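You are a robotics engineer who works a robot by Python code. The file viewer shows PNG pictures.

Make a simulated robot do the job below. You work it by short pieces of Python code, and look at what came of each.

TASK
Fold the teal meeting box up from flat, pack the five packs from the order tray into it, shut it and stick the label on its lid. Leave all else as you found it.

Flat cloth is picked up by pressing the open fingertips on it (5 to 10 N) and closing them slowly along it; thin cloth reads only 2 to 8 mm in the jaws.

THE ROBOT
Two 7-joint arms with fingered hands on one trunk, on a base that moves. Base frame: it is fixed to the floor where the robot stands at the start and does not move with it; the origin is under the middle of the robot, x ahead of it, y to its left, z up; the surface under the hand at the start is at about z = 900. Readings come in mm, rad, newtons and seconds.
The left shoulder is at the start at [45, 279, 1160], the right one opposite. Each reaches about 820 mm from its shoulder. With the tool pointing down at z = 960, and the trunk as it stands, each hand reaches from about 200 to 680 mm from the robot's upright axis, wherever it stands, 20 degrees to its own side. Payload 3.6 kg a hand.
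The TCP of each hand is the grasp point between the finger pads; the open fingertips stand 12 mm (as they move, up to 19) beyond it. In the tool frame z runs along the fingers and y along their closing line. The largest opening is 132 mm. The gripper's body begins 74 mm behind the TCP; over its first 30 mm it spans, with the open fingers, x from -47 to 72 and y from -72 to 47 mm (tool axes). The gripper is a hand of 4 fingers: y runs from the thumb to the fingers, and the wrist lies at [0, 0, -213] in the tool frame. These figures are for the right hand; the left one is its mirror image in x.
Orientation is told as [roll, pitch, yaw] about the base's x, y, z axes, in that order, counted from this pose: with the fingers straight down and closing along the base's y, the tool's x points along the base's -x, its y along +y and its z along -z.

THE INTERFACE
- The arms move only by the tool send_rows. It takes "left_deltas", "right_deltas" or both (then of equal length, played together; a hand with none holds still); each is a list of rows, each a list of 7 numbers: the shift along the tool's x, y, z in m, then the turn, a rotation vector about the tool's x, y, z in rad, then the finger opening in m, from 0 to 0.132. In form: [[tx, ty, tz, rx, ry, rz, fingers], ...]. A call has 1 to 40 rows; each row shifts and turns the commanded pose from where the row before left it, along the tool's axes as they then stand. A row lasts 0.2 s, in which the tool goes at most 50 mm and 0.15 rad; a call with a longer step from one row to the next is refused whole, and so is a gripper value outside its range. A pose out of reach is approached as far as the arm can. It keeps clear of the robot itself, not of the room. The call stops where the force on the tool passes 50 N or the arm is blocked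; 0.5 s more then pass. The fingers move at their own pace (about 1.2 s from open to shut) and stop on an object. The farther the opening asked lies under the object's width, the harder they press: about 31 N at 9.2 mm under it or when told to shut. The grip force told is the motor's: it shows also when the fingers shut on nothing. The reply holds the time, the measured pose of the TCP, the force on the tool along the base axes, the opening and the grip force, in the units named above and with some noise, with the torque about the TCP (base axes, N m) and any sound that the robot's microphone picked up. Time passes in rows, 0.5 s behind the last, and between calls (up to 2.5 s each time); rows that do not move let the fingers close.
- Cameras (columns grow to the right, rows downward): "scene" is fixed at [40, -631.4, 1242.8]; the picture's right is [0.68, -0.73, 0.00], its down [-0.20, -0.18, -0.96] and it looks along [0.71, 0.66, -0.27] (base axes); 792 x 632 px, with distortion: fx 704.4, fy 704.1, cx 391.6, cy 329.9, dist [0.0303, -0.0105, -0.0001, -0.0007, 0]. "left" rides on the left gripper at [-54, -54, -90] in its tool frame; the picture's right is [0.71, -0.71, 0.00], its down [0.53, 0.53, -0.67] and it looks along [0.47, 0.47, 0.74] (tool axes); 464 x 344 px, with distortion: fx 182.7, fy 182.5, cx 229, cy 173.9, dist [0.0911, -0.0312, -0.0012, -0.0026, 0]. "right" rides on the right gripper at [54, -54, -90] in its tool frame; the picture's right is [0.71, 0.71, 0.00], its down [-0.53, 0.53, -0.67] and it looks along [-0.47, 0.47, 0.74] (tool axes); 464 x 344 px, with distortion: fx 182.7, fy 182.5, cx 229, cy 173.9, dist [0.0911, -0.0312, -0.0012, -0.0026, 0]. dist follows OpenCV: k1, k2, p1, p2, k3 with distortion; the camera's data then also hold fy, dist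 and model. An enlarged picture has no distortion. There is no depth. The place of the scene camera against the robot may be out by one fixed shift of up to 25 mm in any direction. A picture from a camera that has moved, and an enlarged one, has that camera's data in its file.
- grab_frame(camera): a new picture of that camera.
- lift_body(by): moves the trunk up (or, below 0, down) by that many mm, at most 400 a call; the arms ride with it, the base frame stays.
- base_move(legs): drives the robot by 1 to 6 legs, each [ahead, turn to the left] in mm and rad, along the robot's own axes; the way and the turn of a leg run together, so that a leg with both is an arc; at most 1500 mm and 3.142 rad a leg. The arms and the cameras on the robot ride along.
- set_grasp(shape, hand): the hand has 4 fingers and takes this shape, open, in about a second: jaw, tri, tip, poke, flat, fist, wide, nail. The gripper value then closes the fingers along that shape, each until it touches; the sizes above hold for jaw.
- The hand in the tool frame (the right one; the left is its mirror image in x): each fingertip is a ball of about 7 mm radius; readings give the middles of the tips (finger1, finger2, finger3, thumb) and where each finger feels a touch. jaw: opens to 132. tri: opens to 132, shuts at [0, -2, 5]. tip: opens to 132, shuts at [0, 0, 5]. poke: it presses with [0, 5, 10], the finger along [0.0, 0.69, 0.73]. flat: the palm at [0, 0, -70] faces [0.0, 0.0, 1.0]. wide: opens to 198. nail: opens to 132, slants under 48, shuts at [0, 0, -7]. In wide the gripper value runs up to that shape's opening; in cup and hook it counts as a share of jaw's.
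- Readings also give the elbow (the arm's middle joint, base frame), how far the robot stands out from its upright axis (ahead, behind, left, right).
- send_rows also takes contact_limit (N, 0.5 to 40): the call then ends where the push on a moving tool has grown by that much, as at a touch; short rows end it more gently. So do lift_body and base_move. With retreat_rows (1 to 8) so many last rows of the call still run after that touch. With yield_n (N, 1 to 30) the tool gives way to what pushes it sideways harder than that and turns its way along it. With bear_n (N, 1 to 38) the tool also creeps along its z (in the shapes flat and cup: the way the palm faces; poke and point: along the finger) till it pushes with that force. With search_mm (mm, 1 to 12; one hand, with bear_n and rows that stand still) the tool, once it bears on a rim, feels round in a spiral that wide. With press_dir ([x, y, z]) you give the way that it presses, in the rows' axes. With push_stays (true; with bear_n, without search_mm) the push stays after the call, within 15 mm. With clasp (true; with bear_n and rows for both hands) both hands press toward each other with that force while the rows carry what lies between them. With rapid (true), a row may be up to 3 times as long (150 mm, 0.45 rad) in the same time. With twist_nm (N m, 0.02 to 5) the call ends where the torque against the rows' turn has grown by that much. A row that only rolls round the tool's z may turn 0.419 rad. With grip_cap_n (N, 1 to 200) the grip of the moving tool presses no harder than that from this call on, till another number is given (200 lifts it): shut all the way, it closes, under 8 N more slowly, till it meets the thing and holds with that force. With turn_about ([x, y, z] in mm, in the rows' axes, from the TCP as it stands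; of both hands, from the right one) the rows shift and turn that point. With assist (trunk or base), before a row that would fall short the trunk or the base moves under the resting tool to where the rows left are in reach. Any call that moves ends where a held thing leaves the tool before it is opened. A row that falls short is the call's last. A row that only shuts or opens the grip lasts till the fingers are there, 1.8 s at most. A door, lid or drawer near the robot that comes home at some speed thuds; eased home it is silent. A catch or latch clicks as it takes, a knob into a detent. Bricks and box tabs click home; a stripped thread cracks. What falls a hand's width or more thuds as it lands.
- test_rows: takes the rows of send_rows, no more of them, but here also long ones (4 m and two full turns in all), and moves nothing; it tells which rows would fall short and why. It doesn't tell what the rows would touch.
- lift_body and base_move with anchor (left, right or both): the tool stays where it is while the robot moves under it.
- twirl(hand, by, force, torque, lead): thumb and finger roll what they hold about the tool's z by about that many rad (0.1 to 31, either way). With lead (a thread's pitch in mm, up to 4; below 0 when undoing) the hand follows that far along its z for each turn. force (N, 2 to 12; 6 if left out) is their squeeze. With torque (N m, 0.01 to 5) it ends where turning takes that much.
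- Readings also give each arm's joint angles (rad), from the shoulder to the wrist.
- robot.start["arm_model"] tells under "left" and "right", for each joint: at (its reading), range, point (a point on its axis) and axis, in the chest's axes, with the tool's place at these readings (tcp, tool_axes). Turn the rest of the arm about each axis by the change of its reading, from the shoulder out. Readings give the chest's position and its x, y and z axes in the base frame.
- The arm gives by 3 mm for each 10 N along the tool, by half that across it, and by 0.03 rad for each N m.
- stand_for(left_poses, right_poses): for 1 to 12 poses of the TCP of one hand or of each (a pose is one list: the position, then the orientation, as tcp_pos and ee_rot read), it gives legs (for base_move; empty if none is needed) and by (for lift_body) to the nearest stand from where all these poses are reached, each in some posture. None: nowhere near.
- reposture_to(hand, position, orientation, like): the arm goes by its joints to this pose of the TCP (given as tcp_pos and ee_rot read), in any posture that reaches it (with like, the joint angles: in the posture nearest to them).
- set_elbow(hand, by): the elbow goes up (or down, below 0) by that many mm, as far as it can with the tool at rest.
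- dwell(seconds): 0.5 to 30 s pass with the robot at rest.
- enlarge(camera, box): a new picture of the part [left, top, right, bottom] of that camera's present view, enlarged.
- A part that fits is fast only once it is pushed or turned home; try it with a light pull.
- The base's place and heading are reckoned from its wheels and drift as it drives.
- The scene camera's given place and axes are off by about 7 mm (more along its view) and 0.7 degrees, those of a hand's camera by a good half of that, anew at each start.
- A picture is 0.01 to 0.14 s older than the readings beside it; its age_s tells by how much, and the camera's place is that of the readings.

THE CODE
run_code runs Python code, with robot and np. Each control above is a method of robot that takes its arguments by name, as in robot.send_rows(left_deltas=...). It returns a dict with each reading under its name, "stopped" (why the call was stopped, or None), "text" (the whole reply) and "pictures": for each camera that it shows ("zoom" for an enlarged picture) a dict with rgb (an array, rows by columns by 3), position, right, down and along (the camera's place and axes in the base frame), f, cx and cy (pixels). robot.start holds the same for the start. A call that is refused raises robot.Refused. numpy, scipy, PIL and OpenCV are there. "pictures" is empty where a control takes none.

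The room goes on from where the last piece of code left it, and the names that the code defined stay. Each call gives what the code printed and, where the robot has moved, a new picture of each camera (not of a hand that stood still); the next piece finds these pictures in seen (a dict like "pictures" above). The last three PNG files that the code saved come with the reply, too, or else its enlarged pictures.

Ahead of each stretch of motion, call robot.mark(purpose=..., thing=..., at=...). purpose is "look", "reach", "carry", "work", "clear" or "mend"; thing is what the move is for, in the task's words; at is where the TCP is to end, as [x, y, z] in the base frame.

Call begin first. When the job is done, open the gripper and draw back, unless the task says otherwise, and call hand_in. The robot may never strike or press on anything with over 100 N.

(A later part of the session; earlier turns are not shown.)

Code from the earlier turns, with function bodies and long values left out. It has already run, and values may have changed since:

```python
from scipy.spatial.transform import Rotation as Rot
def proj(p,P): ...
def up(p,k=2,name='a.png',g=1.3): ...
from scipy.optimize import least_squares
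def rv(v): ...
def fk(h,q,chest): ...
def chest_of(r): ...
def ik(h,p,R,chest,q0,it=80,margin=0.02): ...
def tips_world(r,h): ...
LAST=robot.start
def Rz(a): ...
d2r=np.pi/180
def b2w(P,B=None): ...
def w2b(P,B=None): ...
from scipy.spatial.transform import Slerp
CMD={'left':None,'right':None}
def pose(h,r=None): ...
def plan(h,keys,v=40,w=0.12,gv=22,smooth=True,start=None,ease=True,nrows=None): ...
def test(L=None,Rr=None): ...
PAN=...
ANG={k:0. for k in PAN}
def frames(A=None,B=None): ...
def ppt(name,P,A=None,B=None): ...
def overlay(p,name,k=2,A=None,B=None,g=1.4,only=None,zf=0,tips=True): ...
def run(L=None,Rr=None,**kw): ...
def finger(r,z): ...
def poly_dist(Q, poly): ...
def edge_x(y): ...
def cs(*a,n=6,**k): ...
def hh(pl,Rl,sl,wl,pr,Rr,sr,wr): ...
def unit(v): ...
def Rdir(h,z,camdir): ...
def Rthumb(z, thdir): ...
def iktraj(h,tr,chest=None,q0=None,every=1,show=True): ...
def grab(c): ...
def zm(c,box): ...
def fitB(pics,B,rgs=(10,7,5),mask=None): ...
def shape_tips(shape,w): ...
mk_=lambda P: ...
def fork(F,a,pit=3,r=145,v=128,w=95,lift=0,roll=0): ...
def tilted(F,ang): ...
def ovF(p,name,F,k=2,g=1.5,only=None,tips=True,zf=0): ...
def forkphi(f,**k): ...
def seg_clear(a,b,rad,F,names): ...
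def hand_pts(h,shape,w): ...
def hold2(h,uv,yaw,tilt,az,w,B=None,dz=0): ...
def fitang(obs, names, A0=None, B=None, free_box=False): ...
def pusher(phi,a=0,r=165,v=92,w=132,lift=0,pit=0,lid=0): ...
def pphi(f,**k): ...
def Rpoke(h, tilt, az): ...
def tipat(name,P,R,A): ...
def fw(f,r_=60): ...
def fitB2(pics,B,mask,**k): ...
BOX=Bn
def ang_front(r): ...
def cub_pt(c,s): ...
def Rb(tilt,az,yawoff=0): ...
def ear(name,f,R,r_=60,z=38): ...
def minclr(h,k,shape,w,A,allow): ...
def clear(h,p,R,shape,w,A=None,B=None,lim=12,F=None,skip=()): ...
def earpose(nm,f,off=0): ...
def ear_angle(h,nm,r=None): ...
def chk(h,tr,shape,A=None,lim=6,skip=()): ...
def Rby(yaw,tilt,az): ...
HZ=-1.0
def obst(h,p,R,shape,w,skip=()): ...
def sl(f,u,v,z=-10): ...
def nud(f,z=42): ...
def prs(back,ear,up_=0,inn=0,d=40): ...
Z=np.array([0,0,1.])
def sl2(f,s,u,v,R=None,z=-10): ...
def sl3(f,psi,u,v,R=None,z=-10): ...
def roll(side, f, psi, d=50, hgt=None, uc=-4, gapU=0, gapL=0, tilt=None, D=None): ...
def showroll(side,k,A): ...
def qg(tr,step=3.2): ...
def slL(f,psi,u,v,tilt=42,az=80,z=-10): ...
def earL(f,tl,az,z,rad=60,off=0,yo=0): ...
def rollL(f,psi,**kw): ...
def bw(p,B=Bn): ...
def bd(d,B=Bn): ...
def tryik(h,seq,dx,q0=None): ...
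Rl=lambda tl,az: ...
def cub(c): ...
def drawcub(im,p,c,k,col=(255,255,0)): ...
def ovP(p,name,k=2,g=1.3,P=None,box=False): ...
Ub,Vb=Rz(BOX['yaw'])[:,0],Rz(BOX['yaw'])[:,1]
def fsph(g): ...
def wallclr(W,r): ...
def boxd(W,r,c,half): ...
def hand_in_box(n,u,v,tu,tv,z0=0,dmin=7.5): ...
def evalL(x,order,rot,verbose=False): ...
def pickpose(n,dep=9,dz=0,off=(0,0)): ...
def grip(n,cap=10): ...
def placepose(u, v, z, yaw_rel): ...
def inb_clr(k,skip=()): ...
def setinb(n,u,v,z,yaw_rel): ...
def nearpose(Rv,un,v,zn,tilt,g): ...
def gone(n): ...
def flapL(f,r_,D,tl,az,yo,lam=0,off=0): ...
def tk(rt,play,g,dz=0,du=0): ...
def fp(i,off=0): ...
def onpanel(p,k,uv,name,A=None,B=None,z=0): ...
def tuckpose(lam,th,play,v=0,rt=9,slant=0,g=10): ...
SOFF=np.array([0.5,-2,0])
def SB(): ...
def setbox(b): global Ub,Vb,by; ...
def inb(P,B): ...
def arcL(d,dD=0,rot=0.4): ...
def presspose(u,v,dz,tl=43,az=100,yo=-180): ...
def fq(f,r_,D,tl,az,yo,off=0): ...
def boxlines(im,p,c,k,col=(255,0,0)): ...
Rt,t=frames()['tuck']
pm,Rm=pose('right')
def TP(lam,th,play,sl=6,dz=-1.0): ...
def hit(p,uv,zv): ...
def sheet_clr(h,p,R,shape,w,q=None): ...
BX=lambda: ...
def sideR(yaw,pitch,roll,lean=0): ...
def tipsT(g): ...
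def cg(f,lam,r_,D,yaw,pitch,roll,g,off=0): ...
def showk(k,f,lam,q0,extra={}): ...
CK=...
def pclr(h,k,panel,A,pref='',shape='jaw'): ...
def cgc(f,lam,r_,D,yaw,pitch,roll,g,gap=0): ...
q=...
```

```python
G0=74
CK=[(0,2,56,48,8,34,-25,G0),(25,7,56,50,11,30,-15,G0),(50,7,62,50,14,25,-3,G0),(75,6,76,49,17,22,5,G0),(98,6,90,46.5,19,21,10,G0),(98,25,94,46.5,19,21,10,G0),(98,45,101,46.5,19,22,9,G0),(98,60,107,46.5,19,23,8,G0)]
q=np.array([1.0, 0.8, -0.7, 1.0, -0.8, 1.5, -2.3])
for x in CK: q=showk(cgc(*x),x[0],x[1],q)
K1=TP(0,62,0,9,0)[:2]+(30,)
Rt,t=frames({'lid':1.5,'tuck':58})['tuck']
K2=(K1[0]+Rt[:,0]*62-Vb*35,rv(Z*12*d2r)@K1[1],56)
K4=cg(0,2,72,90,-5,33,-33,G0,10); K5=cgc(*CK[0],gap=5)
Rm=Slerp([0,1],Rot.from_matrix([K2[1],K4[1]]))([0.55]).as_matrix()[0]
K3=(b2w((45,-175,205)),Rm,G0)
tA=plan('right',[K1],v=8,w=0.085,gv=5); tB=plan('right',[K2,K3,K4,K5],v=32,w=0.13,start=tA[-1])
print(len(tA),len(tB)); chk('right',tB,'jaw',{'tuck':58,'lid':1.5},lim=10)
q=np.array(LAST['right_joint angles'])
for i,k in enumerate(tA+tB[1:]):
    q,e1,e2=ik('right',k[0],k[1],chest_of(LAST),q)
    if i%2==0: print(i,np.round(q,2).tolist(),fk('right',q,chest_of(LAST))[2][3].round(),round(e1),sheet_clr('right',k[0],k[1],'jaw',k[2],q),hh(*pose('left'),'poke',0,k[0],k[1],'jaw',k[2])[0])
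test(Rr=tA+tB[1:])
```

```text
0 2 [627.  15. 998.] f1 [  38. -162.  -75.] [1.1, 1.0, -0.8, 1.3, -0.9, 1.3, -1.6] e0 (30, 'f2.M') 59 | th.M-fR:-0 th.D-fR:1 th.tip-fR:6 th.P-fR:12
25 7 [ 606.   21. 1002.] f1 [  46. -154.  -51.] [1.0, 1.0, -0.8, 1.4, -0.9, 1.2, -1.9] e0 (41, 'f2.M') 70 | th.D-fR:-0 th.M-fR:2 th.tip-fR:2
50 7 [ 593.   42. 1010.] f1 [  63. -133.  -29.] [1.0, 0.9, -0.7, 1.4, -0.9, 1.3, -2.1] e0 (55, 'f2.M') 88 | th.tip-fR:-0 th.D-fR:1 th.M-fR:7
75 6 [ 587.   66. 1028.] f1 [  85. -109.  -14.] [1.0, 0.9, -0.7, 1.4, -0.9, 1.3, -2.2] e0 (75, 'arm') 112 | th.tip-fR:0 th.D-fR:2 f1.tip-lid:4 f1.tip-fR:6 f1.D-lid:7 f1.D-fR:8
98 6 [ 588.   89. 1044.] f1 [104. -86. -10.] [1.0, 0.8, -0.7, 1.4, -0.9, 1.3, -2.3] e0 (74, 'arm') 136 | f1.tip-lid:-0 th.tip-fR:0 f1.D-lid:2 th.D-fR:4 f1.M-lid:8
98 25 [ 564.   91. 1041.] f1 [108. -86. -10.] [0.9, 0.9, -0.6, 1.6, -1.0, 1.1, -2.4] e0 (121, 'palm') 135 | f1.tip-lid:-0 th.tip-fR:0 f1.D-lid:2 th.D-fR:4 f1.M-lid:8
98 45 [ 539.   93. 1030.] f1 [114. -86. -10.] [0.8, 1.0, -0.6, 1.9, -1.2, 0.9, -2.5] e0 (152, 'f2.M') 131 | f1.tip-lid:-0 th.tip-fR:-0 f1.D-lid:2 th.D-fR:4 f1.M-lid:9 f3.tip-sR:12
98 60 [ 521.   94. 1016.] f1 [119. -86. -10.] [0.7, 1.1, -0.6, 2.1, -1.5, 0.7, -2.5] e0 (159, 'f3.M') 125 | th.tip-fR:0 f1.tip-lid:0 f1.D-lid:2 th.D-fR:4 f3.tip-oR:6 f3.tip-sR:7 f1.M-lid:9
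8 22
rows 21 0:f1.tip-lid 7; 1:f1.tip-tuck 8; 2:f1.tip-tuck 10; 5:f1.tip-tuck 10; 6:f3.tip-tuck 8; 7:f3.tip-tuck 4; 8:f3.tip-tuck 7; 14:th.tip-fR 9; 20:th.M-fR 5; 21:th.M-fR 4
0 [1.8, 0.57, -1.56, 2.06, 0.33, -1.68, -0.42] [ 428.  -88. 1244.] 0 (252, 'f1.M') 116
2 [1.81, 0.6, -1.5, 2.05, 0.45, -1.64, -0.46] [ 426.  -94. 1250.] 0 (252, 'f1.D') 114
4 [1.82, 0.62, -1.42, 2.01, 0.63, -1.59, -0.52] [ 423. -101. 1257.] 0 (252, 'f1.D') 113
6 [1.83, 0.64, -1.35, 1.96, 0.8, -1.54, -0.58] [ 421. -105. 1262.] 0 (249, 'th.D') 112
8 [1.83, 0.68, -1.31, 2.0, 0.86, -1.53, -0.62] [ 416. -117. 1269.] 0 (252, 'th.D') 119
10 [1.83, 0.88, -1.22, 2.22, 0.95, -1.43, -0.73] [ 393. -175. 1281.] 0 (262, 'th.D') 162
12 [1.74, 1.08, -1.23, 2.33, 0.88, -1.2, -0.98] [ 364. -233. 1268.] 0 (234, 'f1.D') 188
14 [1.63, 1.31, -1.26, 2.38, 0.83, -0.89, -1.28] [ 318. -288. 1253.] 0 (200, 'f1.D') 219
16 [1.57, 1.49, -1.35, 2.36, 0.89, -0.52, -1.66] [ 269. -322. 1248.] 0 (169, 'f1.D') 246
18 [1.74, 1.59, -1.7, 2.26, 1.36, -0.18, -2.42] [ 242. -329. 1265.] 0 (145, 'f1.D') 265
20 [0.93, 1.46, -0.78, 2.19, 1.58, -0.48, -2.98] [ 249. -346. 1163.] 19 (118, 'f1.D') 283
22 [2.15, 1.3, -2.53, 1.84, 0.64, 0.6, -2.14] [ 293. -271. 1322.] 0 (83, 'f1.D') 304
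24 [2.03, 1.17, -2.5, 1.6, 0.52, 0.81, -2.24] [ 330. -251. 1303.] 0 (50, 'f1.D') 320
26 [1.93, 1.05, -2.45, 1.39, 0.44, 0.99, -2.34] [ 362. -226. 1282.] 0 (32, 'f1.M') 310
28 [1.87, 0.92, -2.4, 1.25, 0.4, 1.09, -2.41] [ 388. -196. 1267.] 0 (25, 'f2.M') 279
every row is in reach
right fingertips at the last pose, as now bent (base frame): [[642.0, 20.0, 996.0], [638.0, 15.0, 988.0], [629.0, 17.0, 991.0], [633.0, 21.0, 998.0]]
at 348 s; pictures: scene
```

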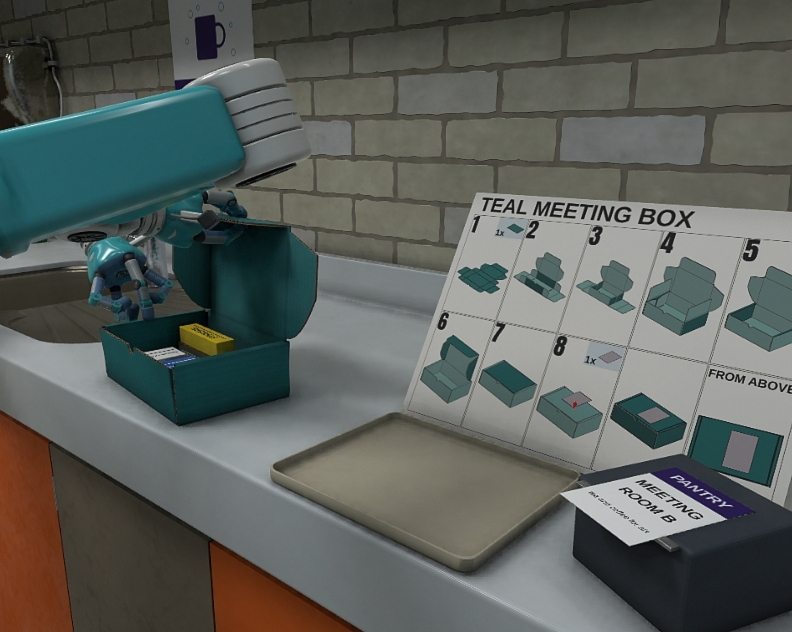

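```python
ch=chest_of(LAST)
K2=(K1[0]+Rt[:,0]*68-Vb*30,rv(Z*6*d2r)@K1[1],G0)
K2a=(K1[0]+Rt[:,0]*40-Vb*8,rv(Z*2*d2r)@K1[1],50)
tB=plan('right',[K2a,K2],v=25,w=0.13,start=tA[-1]); chk('right',tB,'jaw',{'tuck':58,'lid':1.5},lim=10)
qa=iktraj('right',tA+tB[1:],show=False)
K4=cg(0,2,72,100,-3,33,-30,G0,14)
qb,e1,e2=ik('right',K4[0],K4[1],ch,[1.1,1.0,-0.8,1.3,-0.9,1.3,-1.6]); print(qa.round(2),qb.round(2),e1)
for s in np.linspace(0,1,11):
    q=qa+(qb-qa)*s; pp,RR,pts,_=fk('right',q,ch)
    print(round(s,1),w2b(pp).round(),pts[3].round(),sheet_clr('right',pp,RR,'jaw',G0,q),cs('right',pp,RR,'jaw',G0,{'tuck':58,'lid':1.5},lim=60,n=2))
```

```text
rows 5 0:f1.tip-lid 7; 1:f1.tip-tuck 8
[ 1.9  0.8 -1.2  2.2  1.  -1.6 -0.6] [ 1.   1.1 -0.8  1.4 -0.9  1.1 -1.4] 0.05378540136071436
0.0 [ 19. -31. 270.] [ 400. -147. 1289.] (267, 'th.D') f1.tip-tuck:21 f1.D-tuck:23
0.1 [ 53.   2. 300.] [ 403. -165. 1266.] (268, 'th.D') f1.M-tuck:-6 f1.D-tuck:-2
0.2 [ 84.  17. 336.] [ 402. -182. 1244.] (240, 'cam') f1.P-tuck:37 f1.M-tuck:37
0.3 [107.  15. 368.] [ 399. -200. 1222.] (212, 'cam') 
0.4 [123.   2. 387.] [ 393. -216. 1201.] (191, 'cam') 
0.5 [132. -18. 387.] [ 385. -233. 1181.] (175, 'cam') 
0.6 [136. -42. 365.] [ 374. -248. 1163.] (160, 'cam') 
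0.7 [138. -72. 322.] [ 362. -263. 1146.] (133, 'f1.M') f2.M-tuck:43 f2.P-tuck:44
0.8 [ 138. -111.  260.] [ 347. -277. 1131.] (96, 'f1.M') f3.D-tuck:13 f3.M-tuck:14
0.9 [ 133. -164.  186.] [ 331. -291. 1118.] (58, 'f1.M') f3.D-fR:-8 f3.tip-fR:-3
1.0 [ 118. -235.  110.] [ 314. -303. 1107.] (36, 'f1.D') th.tip-fR:33 th.D-fR:33
at 348 s; pictures: none, as the robot has not moved
```

```python
FLIP=Rz(np.pi)
def cg2(*a,**k): p,R,g=cgc(*a,**k); return (p,R@FLIP,g)
def cg3(*a,**k): p,R,g=cg(*a,**k); return (p,R@FLIP,g)
K4=cg3(0,2,76,92,-5,42,-30,G0,8); K5=cg2(*CK[0],gap=5)
Rm=Rdir('right',BX()@np.array([0.42,0.22,-0.88]),-Vb-0.1*Ub)
K3=(b2w((35,-185,215)),Rm,G0)
K2=(K1[0]+Rt[:,0]*66-Vb*40,rv(Vb*8*d2r)@K1[1],G0)
tB=plan('right',[K2a,K2,K3,K4,K5],v=32,w=0.13,start=tA[-1]); chk('right',tB,'jaw',{'tuck':58,'lid':1.5},lim=10)
tC=plan('right',[cg2(*x) for x in CK[:5]],v=9,w=0.08,start=K5); tD=plan('right',[cg2(*x) for x in CK[5:]],v=9,w=0.08,start=tC[-1])
print(len(tA),len(tB),len(tC),len(tD))
q=np.array(LAST['right_joint angles'])
for i,k in enumerate(tA+tB[1:]+tC[1:]+tD[1:]):
    q,e1,e2=ik('right',k[0],k[1],ch,q)
    if i%3==0: print(i,np.round(q,2).tolist(),fk('right',q,ch)[2][3].round(),round(e1),sheet_clr('right',k[0],k[1],'jaw',k[2],q),obst('right',k[0],k[1],'jaw',k[2]))
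test(Rr=tA+tB[1:]+tC[1:]+tD[1:])
for x in CK: print(cs('right',*cg2(*x)[:2],'jaw',G0,{'fR':x[0],'lid':x[1]},lim=15,n=8))
```

```text
rows 19 0:f1.tip-lid 7; 1:f1.tip-tuck 9; 18:f2.M-fR 5; 19:f2.M-fR 4
8 20 16 14
0 [1.8, 0.57, -1.56, 2.06, 0.33, -1.68, -0.42] [ 428.  -88. 1244.] 0 (252, 'f1.M') (274, 'cam', 'tray')
3 [1.81, 0.61, -1.46, 2.03, 0.54, -1.61, -0.48] [ 425.  -98. 1253.] 0 (252, 'f1.D') (288, 'cam', 'tray')
6 [1.83, 0.64, -1.35, 1.96, 0.8, -1.54, -0.58] [ 421. -105. 1262.] 0 (249, 'th.D') (304, 'cam', 'tray')
9 [1.87, 0.7, -1.26, 2.06, 0.95, -1.59, -0.59] [ 411. -118. 1282.] 0 (266, 'th.D') (315, 'f1.M', 'tray')
12 [1.79, 0.96, -1.1, 2.12, 1.3, -1.55, -0.72] [ 382. -200. 1277.] 0 (219, 'th.tip') (261, 'f1.D', 'tray')
15 [1.6, 1.22, -1.04, 2.09, 1.54, -1.43, -0.95] [ 337. -273. 1247.] 0 (171, 'th.tip') (191, 'f1.tip', 'tray')
18 [1.39, 1.33, -0.98, 1.95, 1.76, -1.23, -1.05] [ 308. -306. 1213.] 0 (137, 'th.tip') (148, 'f1.tip', 'tray')
21 [1.2, 1.29, -0.95, 1.7, 2.02, -1.12, -1.21] [ 308. -312. 1174.] 0 (79, 'f3.D') (93, 'th.D', 'tray')
24 [1.08, 1.13, -0.9, 1.41, 2.24, -1.17, -1.46] [ 331. -292. 1127.] 0 (36, 'f3.D') (51, 'th.D', 'tray')
27 [1.09, 0.98, -0.89, 1.28, 2.27, -1.25, -1.65] [ 358. -261. 1104.] 0 (29, 'th.M') (55, 'cam', 'tray')
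30 [1.02, 1.01, -0.82, 1.38, 2.28, -1.22, -1.84] [ 345. -272. 1094.] 0 (39, 'th.M') (47, 'cam', 'tray')
33 [0.98, 0.98, -0.76, 1.4, 2.3, -1.24, -2.06] [ 344. -269. 1080.] 0 (49, 'th.M') (43, 'cam', 'tray')
36 [0.98, 0.92, -0.73, 1.4, 2.31, -1.27, -2.18] [ 352. -257. 1073.] 0 (59, 'cam') (52, 'cam', 'tray')
39 [1.02, 0.87, -0.72, 1.38, 2.31, -1.3, -2.25] [ 364. -243. 1073.] 0 (54, 'cam') (73, 'cam', 'tray')
42 [1.04, 0.86, -0.71, 1.39, 2.29, -1.29, -2.3] [ 368. -238. 1075.] 0 (55, 'cam') (88, 'cam', 'tray')
45 [0.97, 0.93, -0.68, 1.6, 2.19, -1.15, -2.37] [ 349. -260. 1072.] 0 (69, 'cam') (100, 'cam', 'tray')
48 [0.9, 1.0, -0.66, 1.8, 2.06, -1.0, -2.43] [ 328. -281. 1070.] 0 (88, 'cam') (110, 'cam', 'tray')
51 [0.82, 1.07, -0.65, 1.98, 1.89, -0.84, -2.47] [ 306. -299. 1068.] 0 (109, 'cam') (117, 'cam', 'tray')
54 [0.75, 1.12, -0.66, 2.12, 1.7, -0.7, -2.47] [ 287. -312. 1065.] 0 (126, 'cam') (119, 'cam', 'tray')
every row is in reach
right fingertips at the last pose, as now bent (base frame): [[528.0, 94.0, 1006.0], [520.0, 98.0, 1008.0], [523.0, 102.0, 1017.0], [531.0, 97.0, 1014.0]]
f2.M-fR:-0 f2.D-fR:1 f2.tip-fR:6 f2.P-fR:12
f2.D-fR:-0 f2.M-fR:2 f2.tip-fR:2
f2.tip-fR:-0 f2.D-fR:1 f2.M-fR:7
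f2.tip-fR:0 f2.D-fR:2 f3.tip-lid:4 f3.tip-fR:6 f3.D-lid:7 f3.D-fR:8
f3.tip-lid:-0 f2.tip-fR:0 f3.D-lid:2 f2.D-fR:4 f3.M-lid:8 f3.M-fR:12 f3.D-fR:14
f3.tip-lid:-0 f2.tip-fR:0 f3.D-lid:2 f2.D-fR:4 f3.M-lid:8 f3.M-fR:12 f3.D-fR:14
f3.tip-lid:-0 f2.tip-fR:-0 f3.D-lid:2 f2.D-fR:4 f3.M-lid:9 f1.tip-sR:12 f1.tip-oR:12 f3.M-fR:12
f2.tip-fR:0 f3.tip-lid:0 f3.D-lid:2 f2.D-fR:4 f1.tip-oR:6 f1.tip-sR:7 f3.M-lid:9 f1.tip-eBR:10
at 348 s; pictures: scene
```

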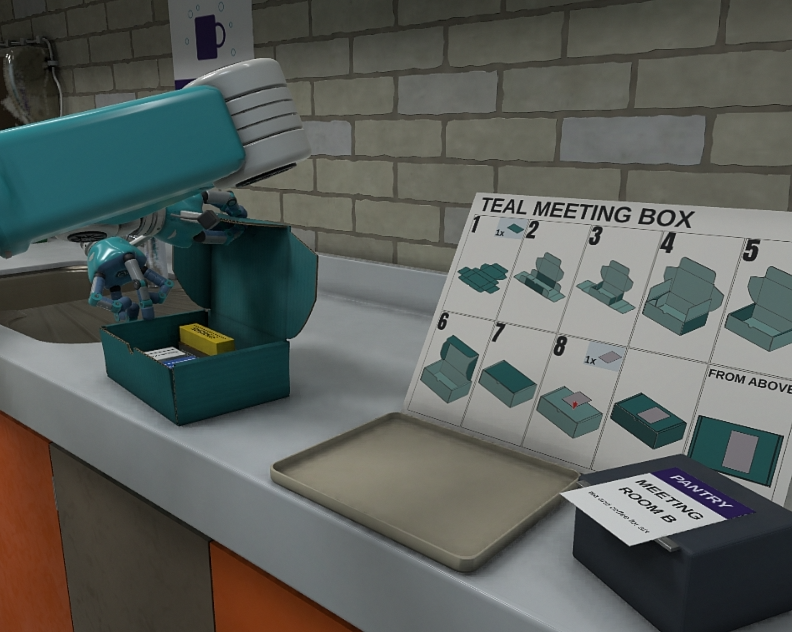

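```python
pc,Rc=CMD['left']
robot.mark(purpose='work',thing='hold the teal meeting box down by its left wall',at=[float(x) for x in pose('left')[0]])
pdir=(pose('left')[1].T@np.array([0,0,-1.])).tolist()
tr=plan('left',[(pc-2.2*Vb,Rc)],v=1.2); tr=tr+[tr[-1]]*2
r=run(L=tr,bear_n=29,press_dir=pdir,push_stays=True); print(w2b(np.array(tips_world(LAST,'left'))[3]))
tA=qg(plan('right',[K1],v=8,w=0.085,gv=5)); tB1=qg(plan('right',[K2a,K2,K3],v=30,w=0.13,start=tA[-1]))
robot.mark(purpose='clear',thing='tuck of the teal meeting box',at=[float(x) for x in K3[0]])
r=run(Rr=tA+tB1[1:]); print(LAST['left_contact_force'])
z=zm('scene',[70,130,340,430]); overlay(z,'a.png',k=1,B=SB())
```

```text
t 349.4 stopped: None
  left [529.2 322.8 983.6] [-46.7  -0.3   4.1] F [-1.  -6.  28.2] T [-0.23, -0.05, -0.05] w 0.0 g 0.1 q [1.21, 1.1, -1.13, 1.93, -1.2, 0.81, -0.61]
   | left_touch: [-, -, -, [-1.3, 1.7, 9.9]]
   | right_touch: [[4.8, -3.2, 8.2], [-2.7, 5.5, 7.0], [-5.4, 3.5, 7.6], [1.6, -4.3, 2.6]]
   | left joints allow a turn about the tool's z of: [2.443, -5.236]
   err left [-1.  -0.4  5.1] [-0.4 -0.2 -0.1]
[-10.3 112.8  77.5]
t 353.9 stopped: None
  right [ 548.1   21.4 1115.7] [ -7.8 -27.5  38.6] F [-0.6  0.2  0.2] T [0.0, 0.01, 0.02] w 73.3 g 0.1 q [1.58, 1.23, -1.04, 2.07, 1.56, -1.41, -0.98]
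   | left_touch: [-, -, -, [-2.0, 1.0, 10.5]]
   | right joints allow a turn about the tool's z of: [3.84, -1.92]
   err right [ 4.3  2.7 -1.8] [ 0.2 -0.1  0.1]
[-2.6, -4.1, 28.9]
at 354 s; pictures: scene, right, a.png
```

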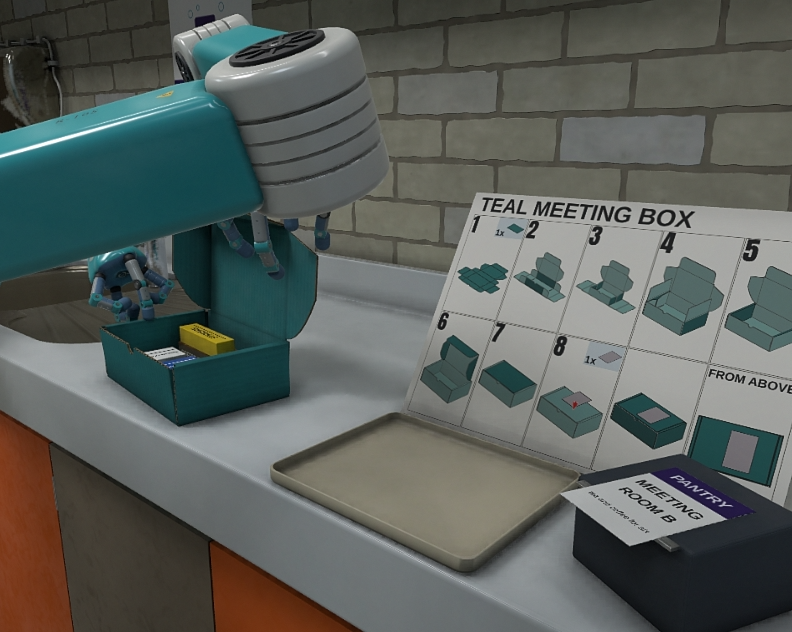

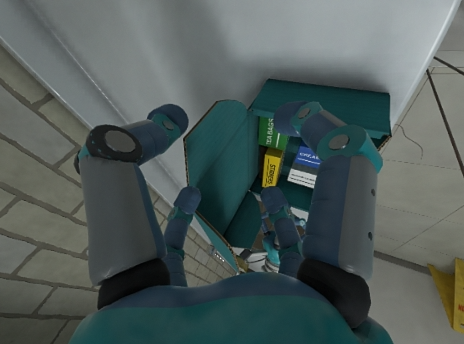

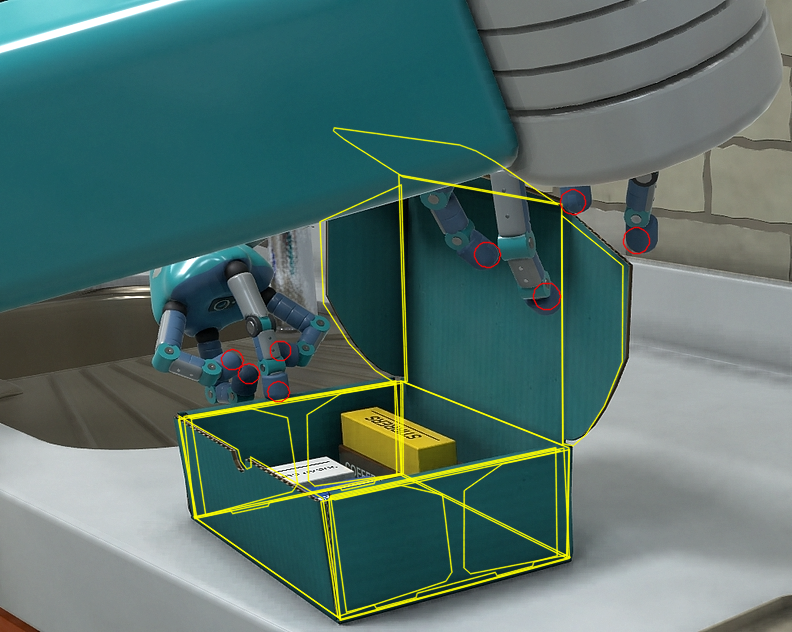

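```python
zr=zm('right',[170,60,410,240]); up(zr,2,'b.png',1.6); overlay(zr,'a.png',k=2,A={'lid':-1.5},g=1.6,tips=False,only=('base','oR','sR','fR','lid','tuck','front'))
obs=[(z,1,'fR',(271.07,-172.43,0),(629,265)),(z,1,'fR',(214.4,-172.43,0),(626,362)),(z,1,'fL',(271.07,172.43,0),(327,220))]
fitang(obs,['lid'],B=SB())
```

```text
{'lid': np.float64(-0.7)}  res [-0. -0. -1. -1. -1. -3.]
at 354 s; pictures: b.png, a.png
```

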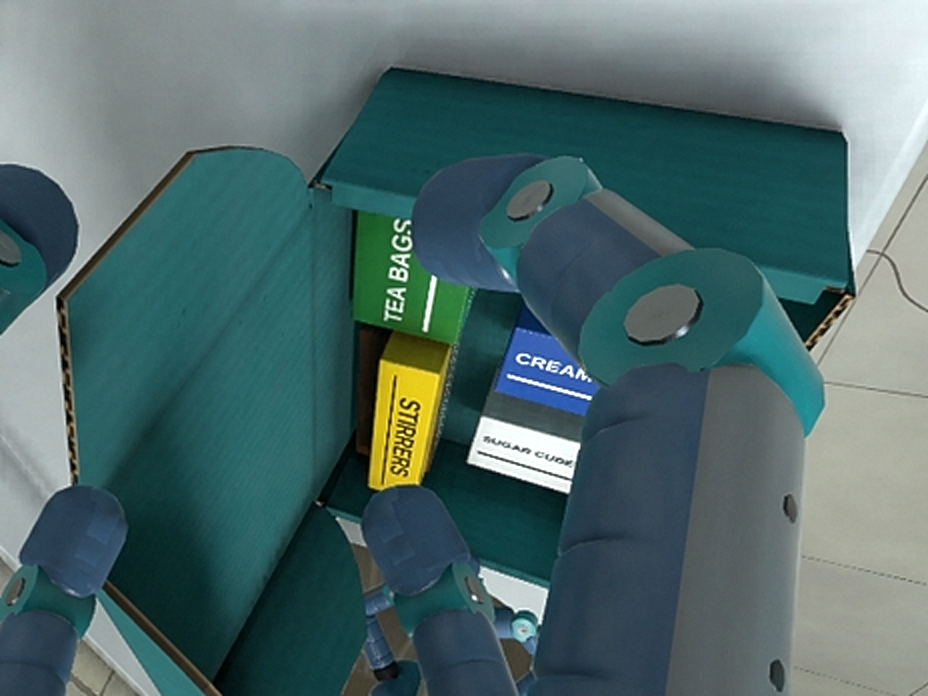

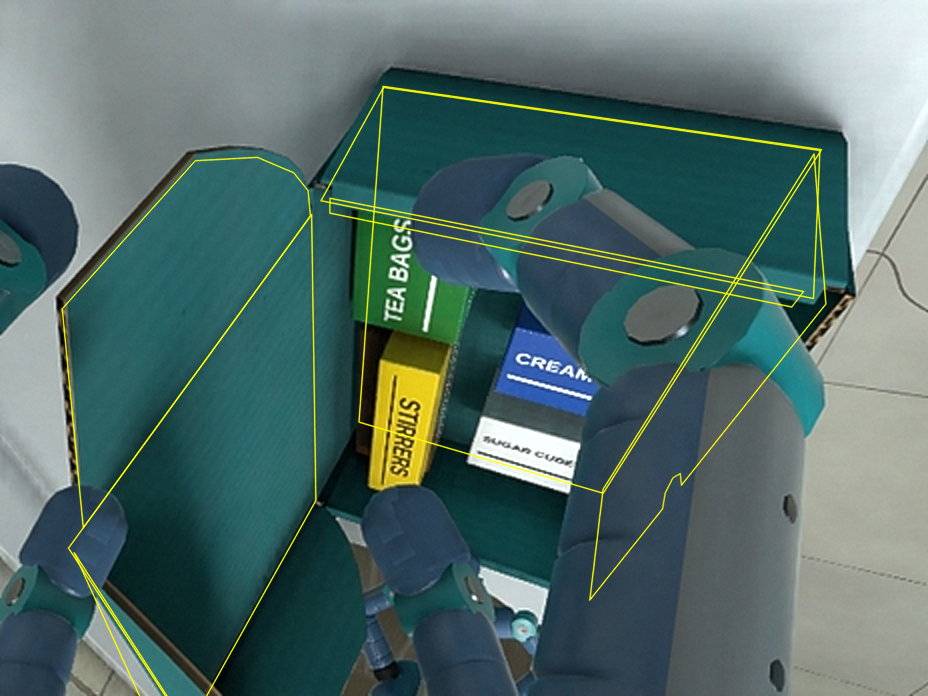

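```python
ANG['lid']=-0.7
CK[0]=(0,-1,56,48,8,34,-25,G0)
K4=cg3(0,-1,76,92,-5,42,-30,G0,10); K5=cg2(*CK[0],gap=6)
tB=plan('right',[K4,K5],v=25,w=0.12); chk('right',tB,'jaw',lim=10); print(min(sheet_clr('right',k[0],k[1],'jaw',k[2]) for k in tB))
robot.mark(purpose='reach',thing='right lid flap of the teal meeting box',at=[float(x) for x in K5[0]])
r=run(Rr=tB); print(LAST['left_contact_force'])
z=zm('scene',[70,130,440,430]); overlay(z,'a.png',k=1,B=SB())
pr=grab('right'); overlay(pr,'b.png',k=2,g=1.6,only=('base','oR','sR','fR','lid','tuck','back'))
```

```text
rows 13 12:f2.M-fR 6; 13:f2.M-fR 6
(24, 'th.M')
t 356.9 stopped: None
  right [632.2  11.2 995.1] [ 54.6 -15.5  13.1] F [-0.1 -0.1 -0.4] T [0.01, -0.02, -0.02] w 73.3 g 0.1 q [1.1, 0.95, -0.88, 1.21, 2.28, -1.31, -1.63]
   | left_touch: [-, -, -, [-0.8, 2.6, 9.8]]
   | right joints allow a turn about the tool's z of: [4.887, -1.396]
   err right [-1.6 -3.1 -0.8] [-0.1  0.  -0.4]
[-1.5, -3.9, 28.9]
at 357 s; pictures: scene, right, a.png, b.png
```

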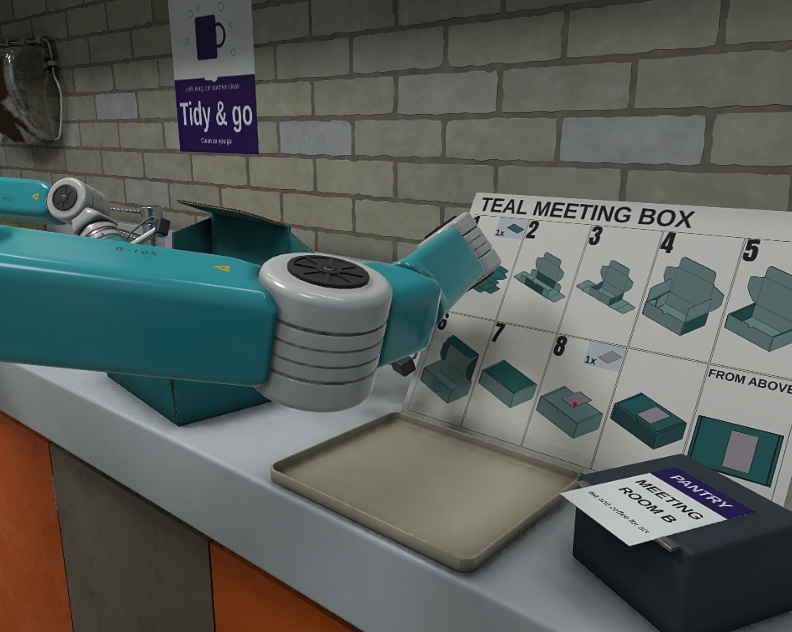

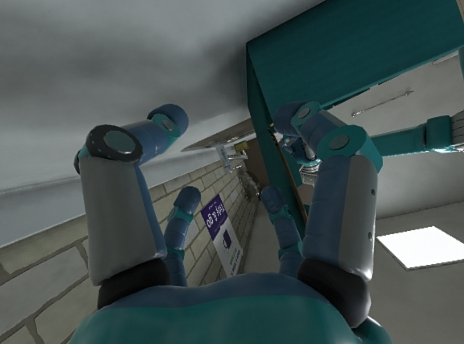

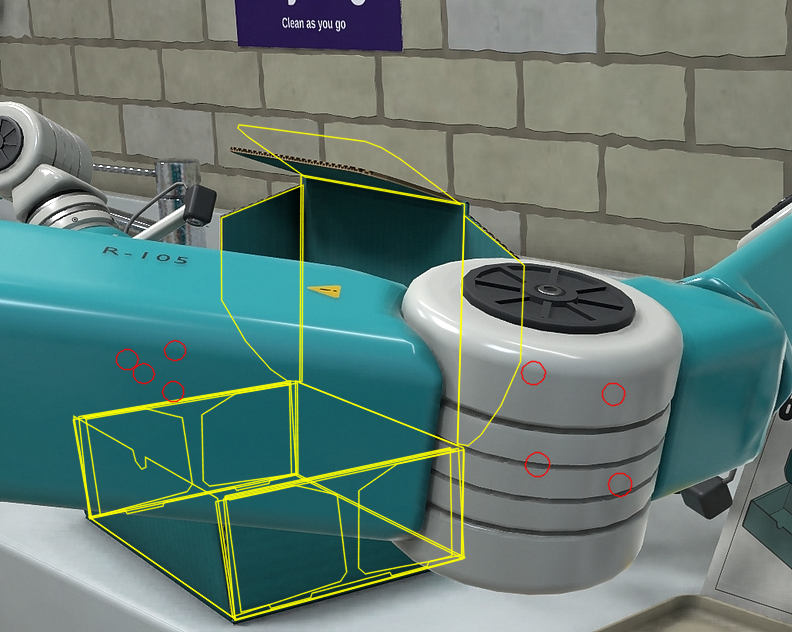

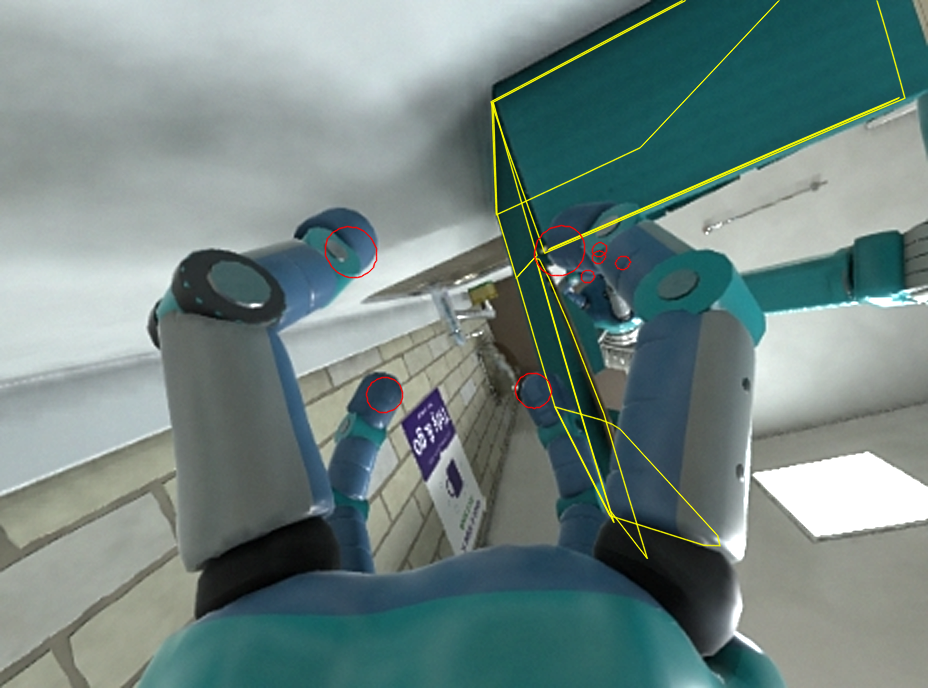

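```python
ANG['tuck']=69
CK[1]=(25,5,56,50,11,30,-15,G0); CK[2]=(50,5,62,50,14,25,-3,G0); CK[3]=(75,5,76,49,17,22,5,G0); CK[4]=(98,5,90,46.5,19,21,10,G0)
tC=plan('right',[cg2(*x) for x in CK[:4]],v=9,w=0.08)
robot.mark(purpose='work',thing='right lid flap of the teal meeting box',at=[float(x) for x in cg2(*CK[4])[0]])
r=run(Rr=tC); print(LAST['left_contact_force'])
z=zm('scene',[70,130,440,430]); overlay(z,'a.png',k=1,A={'lid':5,'fR':75},B=SB())
pr=grab('right'); overlay(pr,'b.png',k=2,g=1.6,A={'lid':5,'fR':75},only=('base','oR','sR','fR','lid','tuck','back'))
```

```text
t 360.0 stopped: None
  right [ 587.8   66.5 1026. ] [ 52.8 -48.8  39.5] F [ 1.4 -1.8 -0.2] T [0.04, 0.01, 0.08] w 73.8 g 0.0 q [1.0, 0.89, -0.71, 1.37, 2.31, -1.32, -2.22]
   | left_touch: [-, -, -, [-1.4, 4.2, 8.7]]
   | right_touch: [-, [-4.6, 46.3, 13.0], -, -]
   | right joints allow a turn about the tool's z of: [5.411, -0.873]
   err right [ 0.   0.4 -1.7] [-0.1  0.   0.7]
[-3.2, 1.0, 29.8]
at 360 s; pictures: scene, right, a.png, b.png
```

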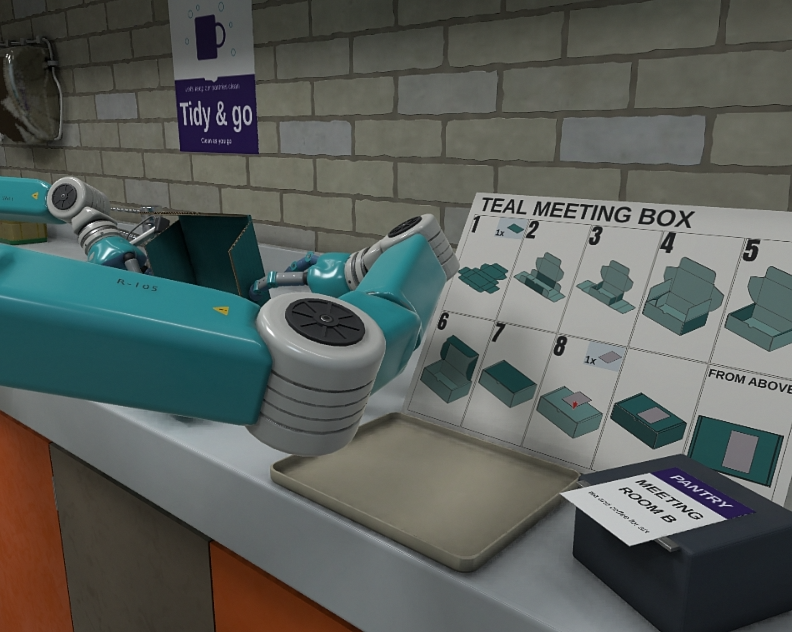

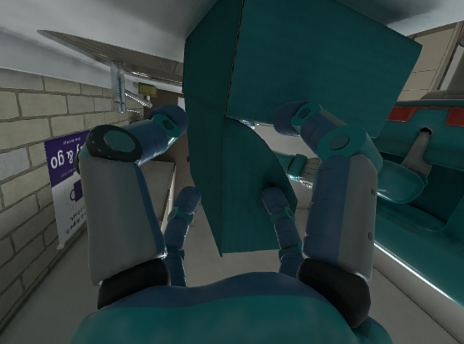

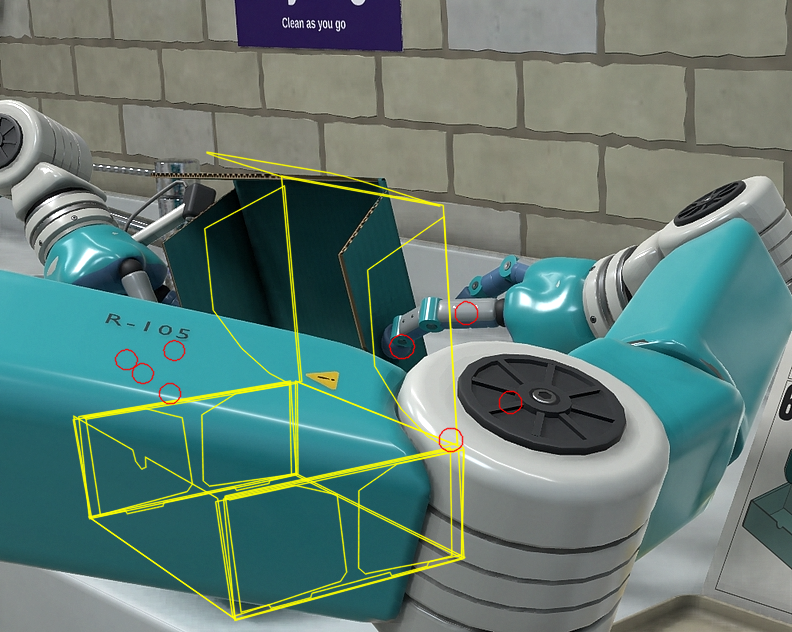

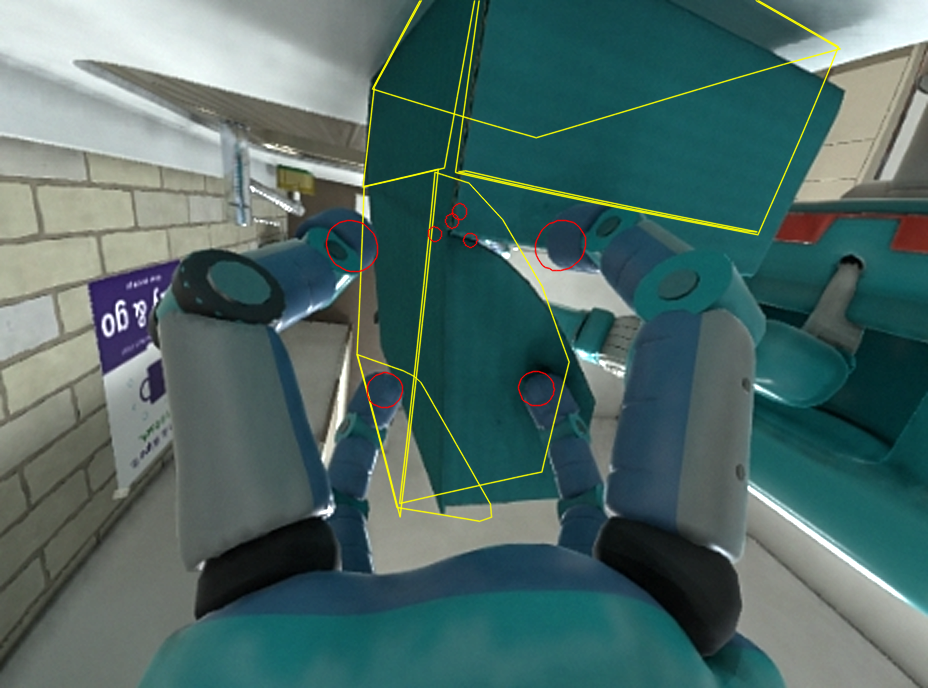

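```python
pl=grab('left'); overlay(pl,'c.png',k=2,g=1.6,A={'lid':15,'fR':70},only=('base','oL','sL','fL','lid','front','sR'))
z=zm('scene',[120,190,290,320]); up(z,1,'a.png',1.5)
zr=zm('right',[160,0,440,270]); up(zr,2,'b.png',1.9)
print(w2b(np.array(tips_world(LAST,'left'))).round(1), w2b(np.array(tips_world(LAST,'right'))).round(1))
```

```text
[[  4.2 141.2 100.5]
 [-16.2 151.2  85. ]
 [-33.1 133.6 100.7]
 [-10.7 117.9  75.9]] [[  53.2 -147.9   88.7]
 [  34.5 -128.6  144.8]
 [  91.9 -109.   154.5]
 [ 109.4 -128.4   98.3]]
at 360 s; pictures: c.png, a.png, b.png
```

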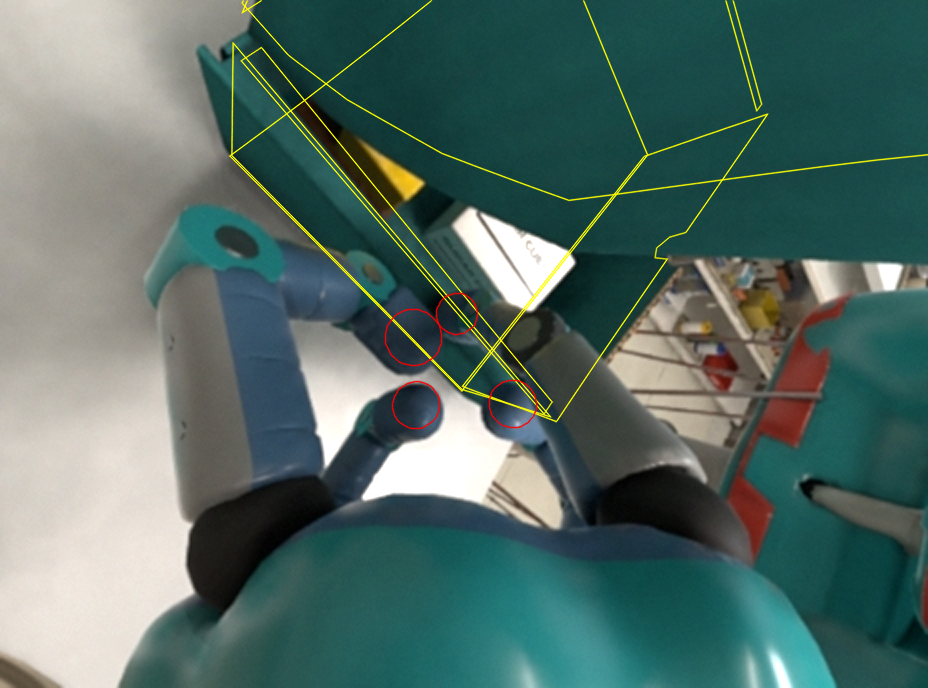

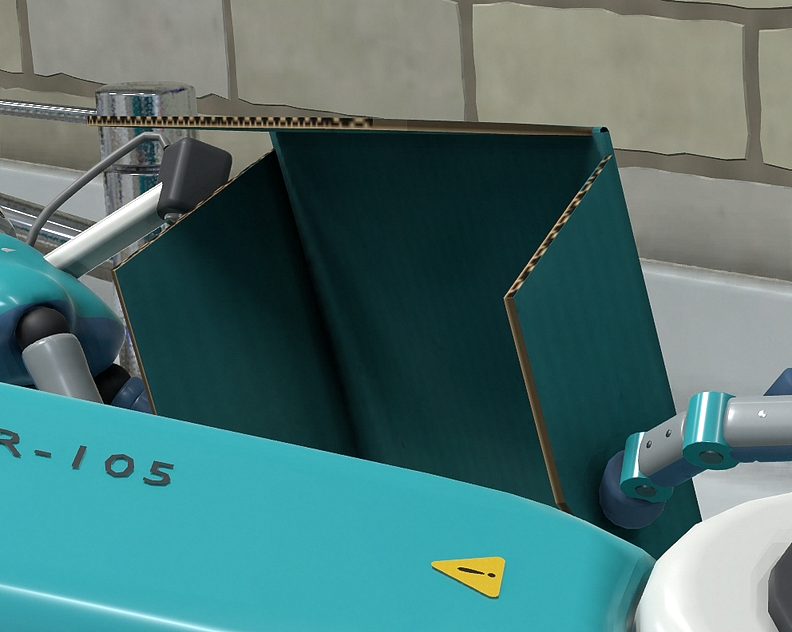

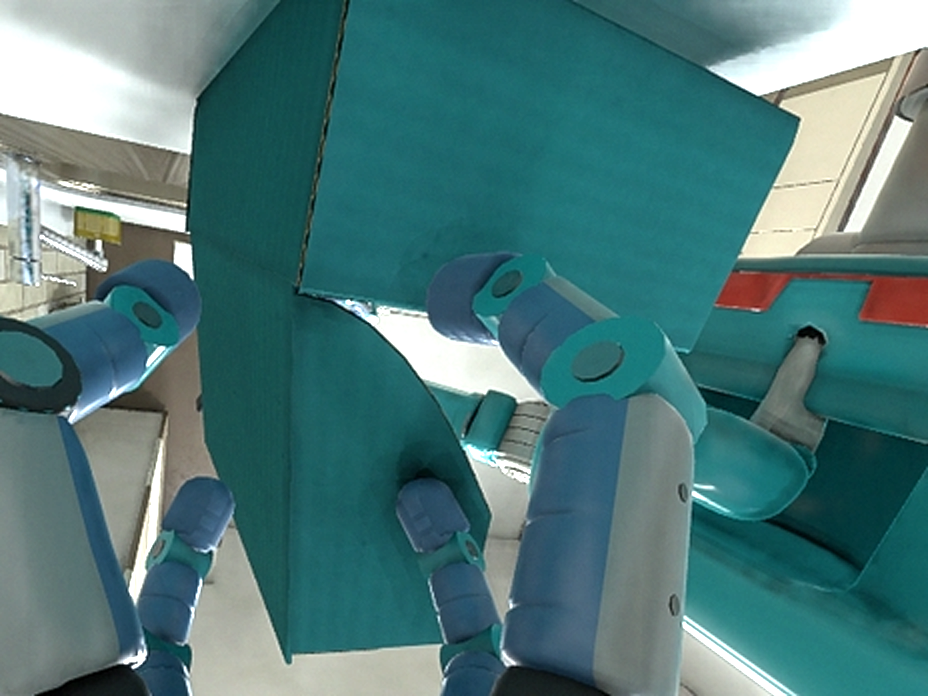

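```python
def frames(A=None,B=None):
    A={**ANG,**(A or {})}; B=B or BOX; F={}
    for k,(par,hp,ax,poly) in PAN.items():
        if par is None: F[k]=(B['R'] if 'R' in B else Rz(B['yaw']),B['c'].copy()); continue
        Rp,tp=F[par]; Rl=rv(np.array([ax[0],ax[1],0.])*A[k]*d2r); h=np.array([hp[0],hp[1],HZ])
        F[k]=(Rp@Rl,tp+Rp@(h-Rl@h))
    return F
def fit6(obs,names,A0,roll0=-5,extra=None):
    def mk(x):
        a={**ANG,**dict(zip(names,x))}; du,dv,yw,ro,pi_=x[len(names):]
        R=Rz(BOX['yaw']+yw*d2r)@rv(np.array([ro,pi_,0])*d2r); piv=np.array([0,119.8,-3.]); c=b2w(piv)+du*Ub+dv*Vb-R@piv
        return a,dict(c=c,R=R,yaw=BOX['yaw']+yw*d2r)
    def rs(x):
        a,b=mk(x); F=frames(a,b); o=[]
        for p,k,n,P,uv,sc in obs:
            W=F[n][0]@np.array(P,float)+F[n][1]+(SOFF if sc else 0); e=(proj(p,W)+0.5)*k-0.5-uv; o.append(e/k/p['f']*np.linalg.norm(W-p['position']))
        o.append([x[-1]*3])
        if extra: o.append(extra(a,b,F))
        return np.concatenate(o)
    s=least_squares(rs,[A0[n] for n in names]+[0,0,0,roll0,0]); a,b=mk(s.x)
    print({n:round(float(a[n]),1) for n in names},'du dv yaw roll pitch',s.x[len(names):].round(1),'res mm',rs(s.x).round(1)); return a,b
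obs=[(z,1,'tuck',(366,92,-1.5),(90,121),1),(z,1,'lid',(300.26,-107.2,-1.5),(604,130),1),(z,1,'lid',(299,107.2,0),(272,132),1),(z,1,'fR',(271.07,-172.43,-1.5),(510,297),1),(z,1,'fR',(214.4,-172.43,-1.5),(563,506),1),(z,1,'fL',(271.07,172.43,-1.5),(114,270),1),
(zr,2,'base',(79.5,116,-2),(197,100),0),(zr,2,'base',(-77,-119.3,-2),(799,118),0),(zr,2,'oR',(76.87,-190.5,-3),(301,291),0),(zr,2,'oR',(-76.87,-190.5,-3),(690,352),0),(zr,2,'lid',(302,-107.2,-3),(289,662),0),(zr,2,'fR',(214.4,-172.43,-3),(490,513),0),(zr,2,'lid',(302,107.2,-3),(206,445),0),(pl,2,'oL',(76.87,190.5,-3),(198,47),0)]
a,b=fit6(obs,['lid','fR','tuck','fL','back'],{'lid':15,'fR':70,'tuck':69,'fL':97,'back':86})
F=frames(a,b)
for n in('fR','lid'): print(n,((np.array(tips_world(LAST,'right'))-F[n][1])@F[n][0]-[149.2,0,0]).round(1).tolist())
print((np.array(tips_world(LAST,'left'))[3]-b['c'])@b['R'])
overlay(zr,'b.png',k=2,A=a,B=b,g=1.9,only=('base','oR','sR','fR','lid','back'));
```

```text
{'lid': 6.0, 'fR': 60.1, 'tuck': 75.5, 'fL': 96.4, 'back': 92.9} du dv yaw roll pitch [ 0.6 -4.7 -0.3 -4.5 -0.3] res mm [-1.2  0.   2.4  0.5  0.5  0.2  0.   0.6  0.1  1.9 -0.   0.5 -2.3  1.5
 -2.8  1.2 -0.6  0.6 -5.7 -1.2 -1.   2.2  2.4 -0.3  0.3  1.3  7.3 -0.3
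 -0.8]
fR [[-0.6, -144.7, -28.0], [59.1, -145.4, -10.5], [61.0, -85.3, -23.0], [1.4, -85.6, -39.9]]
lid [[-0.6, -149.3, 18.0], [59.1, -134.5, 27.4], [61.0, -115.3, -30.9], [1.4, -130.2, -39.1]]
[-11.  116.4  75.9]
at 360 s; pictures: b.png
```

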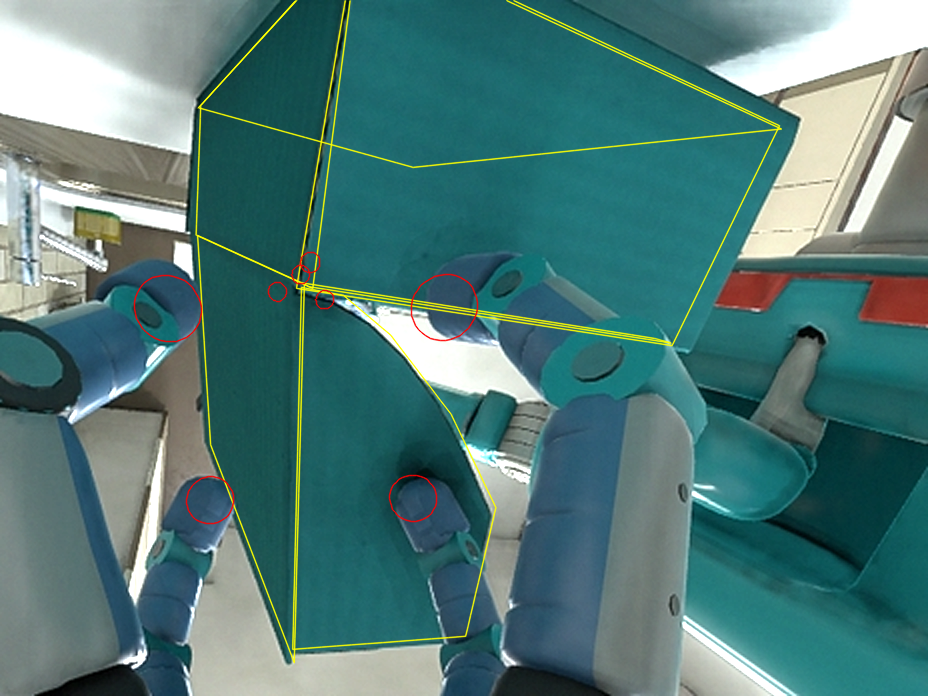

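```python
A0={'lid':6,'fR':60,'tuck':72,'fL':97,'back':92}
thL=np.array(tips_world(LAST,'left'))[3]; f2=np.array(tips_world(LAST,'right'))[1]
a1,b1=fit6(obs[:6]+obs[13:],['lid','fR','tuck'],A0,extra=lambda a,b,F:[((thL-b['c'])@b['R'])[1]-112.8,((thL-b['c'])@b['R'])[0]+10.4])
a2,b2=fit6(obs[6:13],['lid','fR','back'],A0,extra=lambda a,b,F:[((f2-F['fR'][1])@F['fR'][0])[2]+10.5])
for a_,b_ in((a1,b1),(a2,b2)):
    F=frames(a_,b_); print(((f2-F['fR'][1])@F['fR'][0]-[149.2,-107.2,0]).round(1))
print(np.degrees(LAST['right_ee_rot']), zr['position'])
```

```text
{'lid': 14.8, 'fR': 60.3, 'tuck': 73.2} du dv yaw roll pitch [ 1.7 -0.2 -0.9 -5.  -0.6] res mm [-0.8  0.   0.  -1.4  1.   0.2 -1.1  0.2  1.2  0.4  3.   2.4  1.   1.7
 -1.9 -1.7 -1.1]
{'lid': 10.7, 'fR': 61.0, 'back': 89.5} du dv yaw roll pitch [-1.4 -5.6 -0.1 -4.4 -0.1] res mm [ 0.4  1.6  0.7  0.9  0.6  0.1 -3.2 -0.9 -1.1  2.5  1.5 -1.8  0.8  1.2
 -0.2  1.5]
[ 58.6 -44.8 -12.8]
[ 60.9 -39.6  -9. ]
[ 52.8 -48.8  39.5] [622.3 -47.7 989.9]
at 360 s; pictures: none, as the robot has not moved
```

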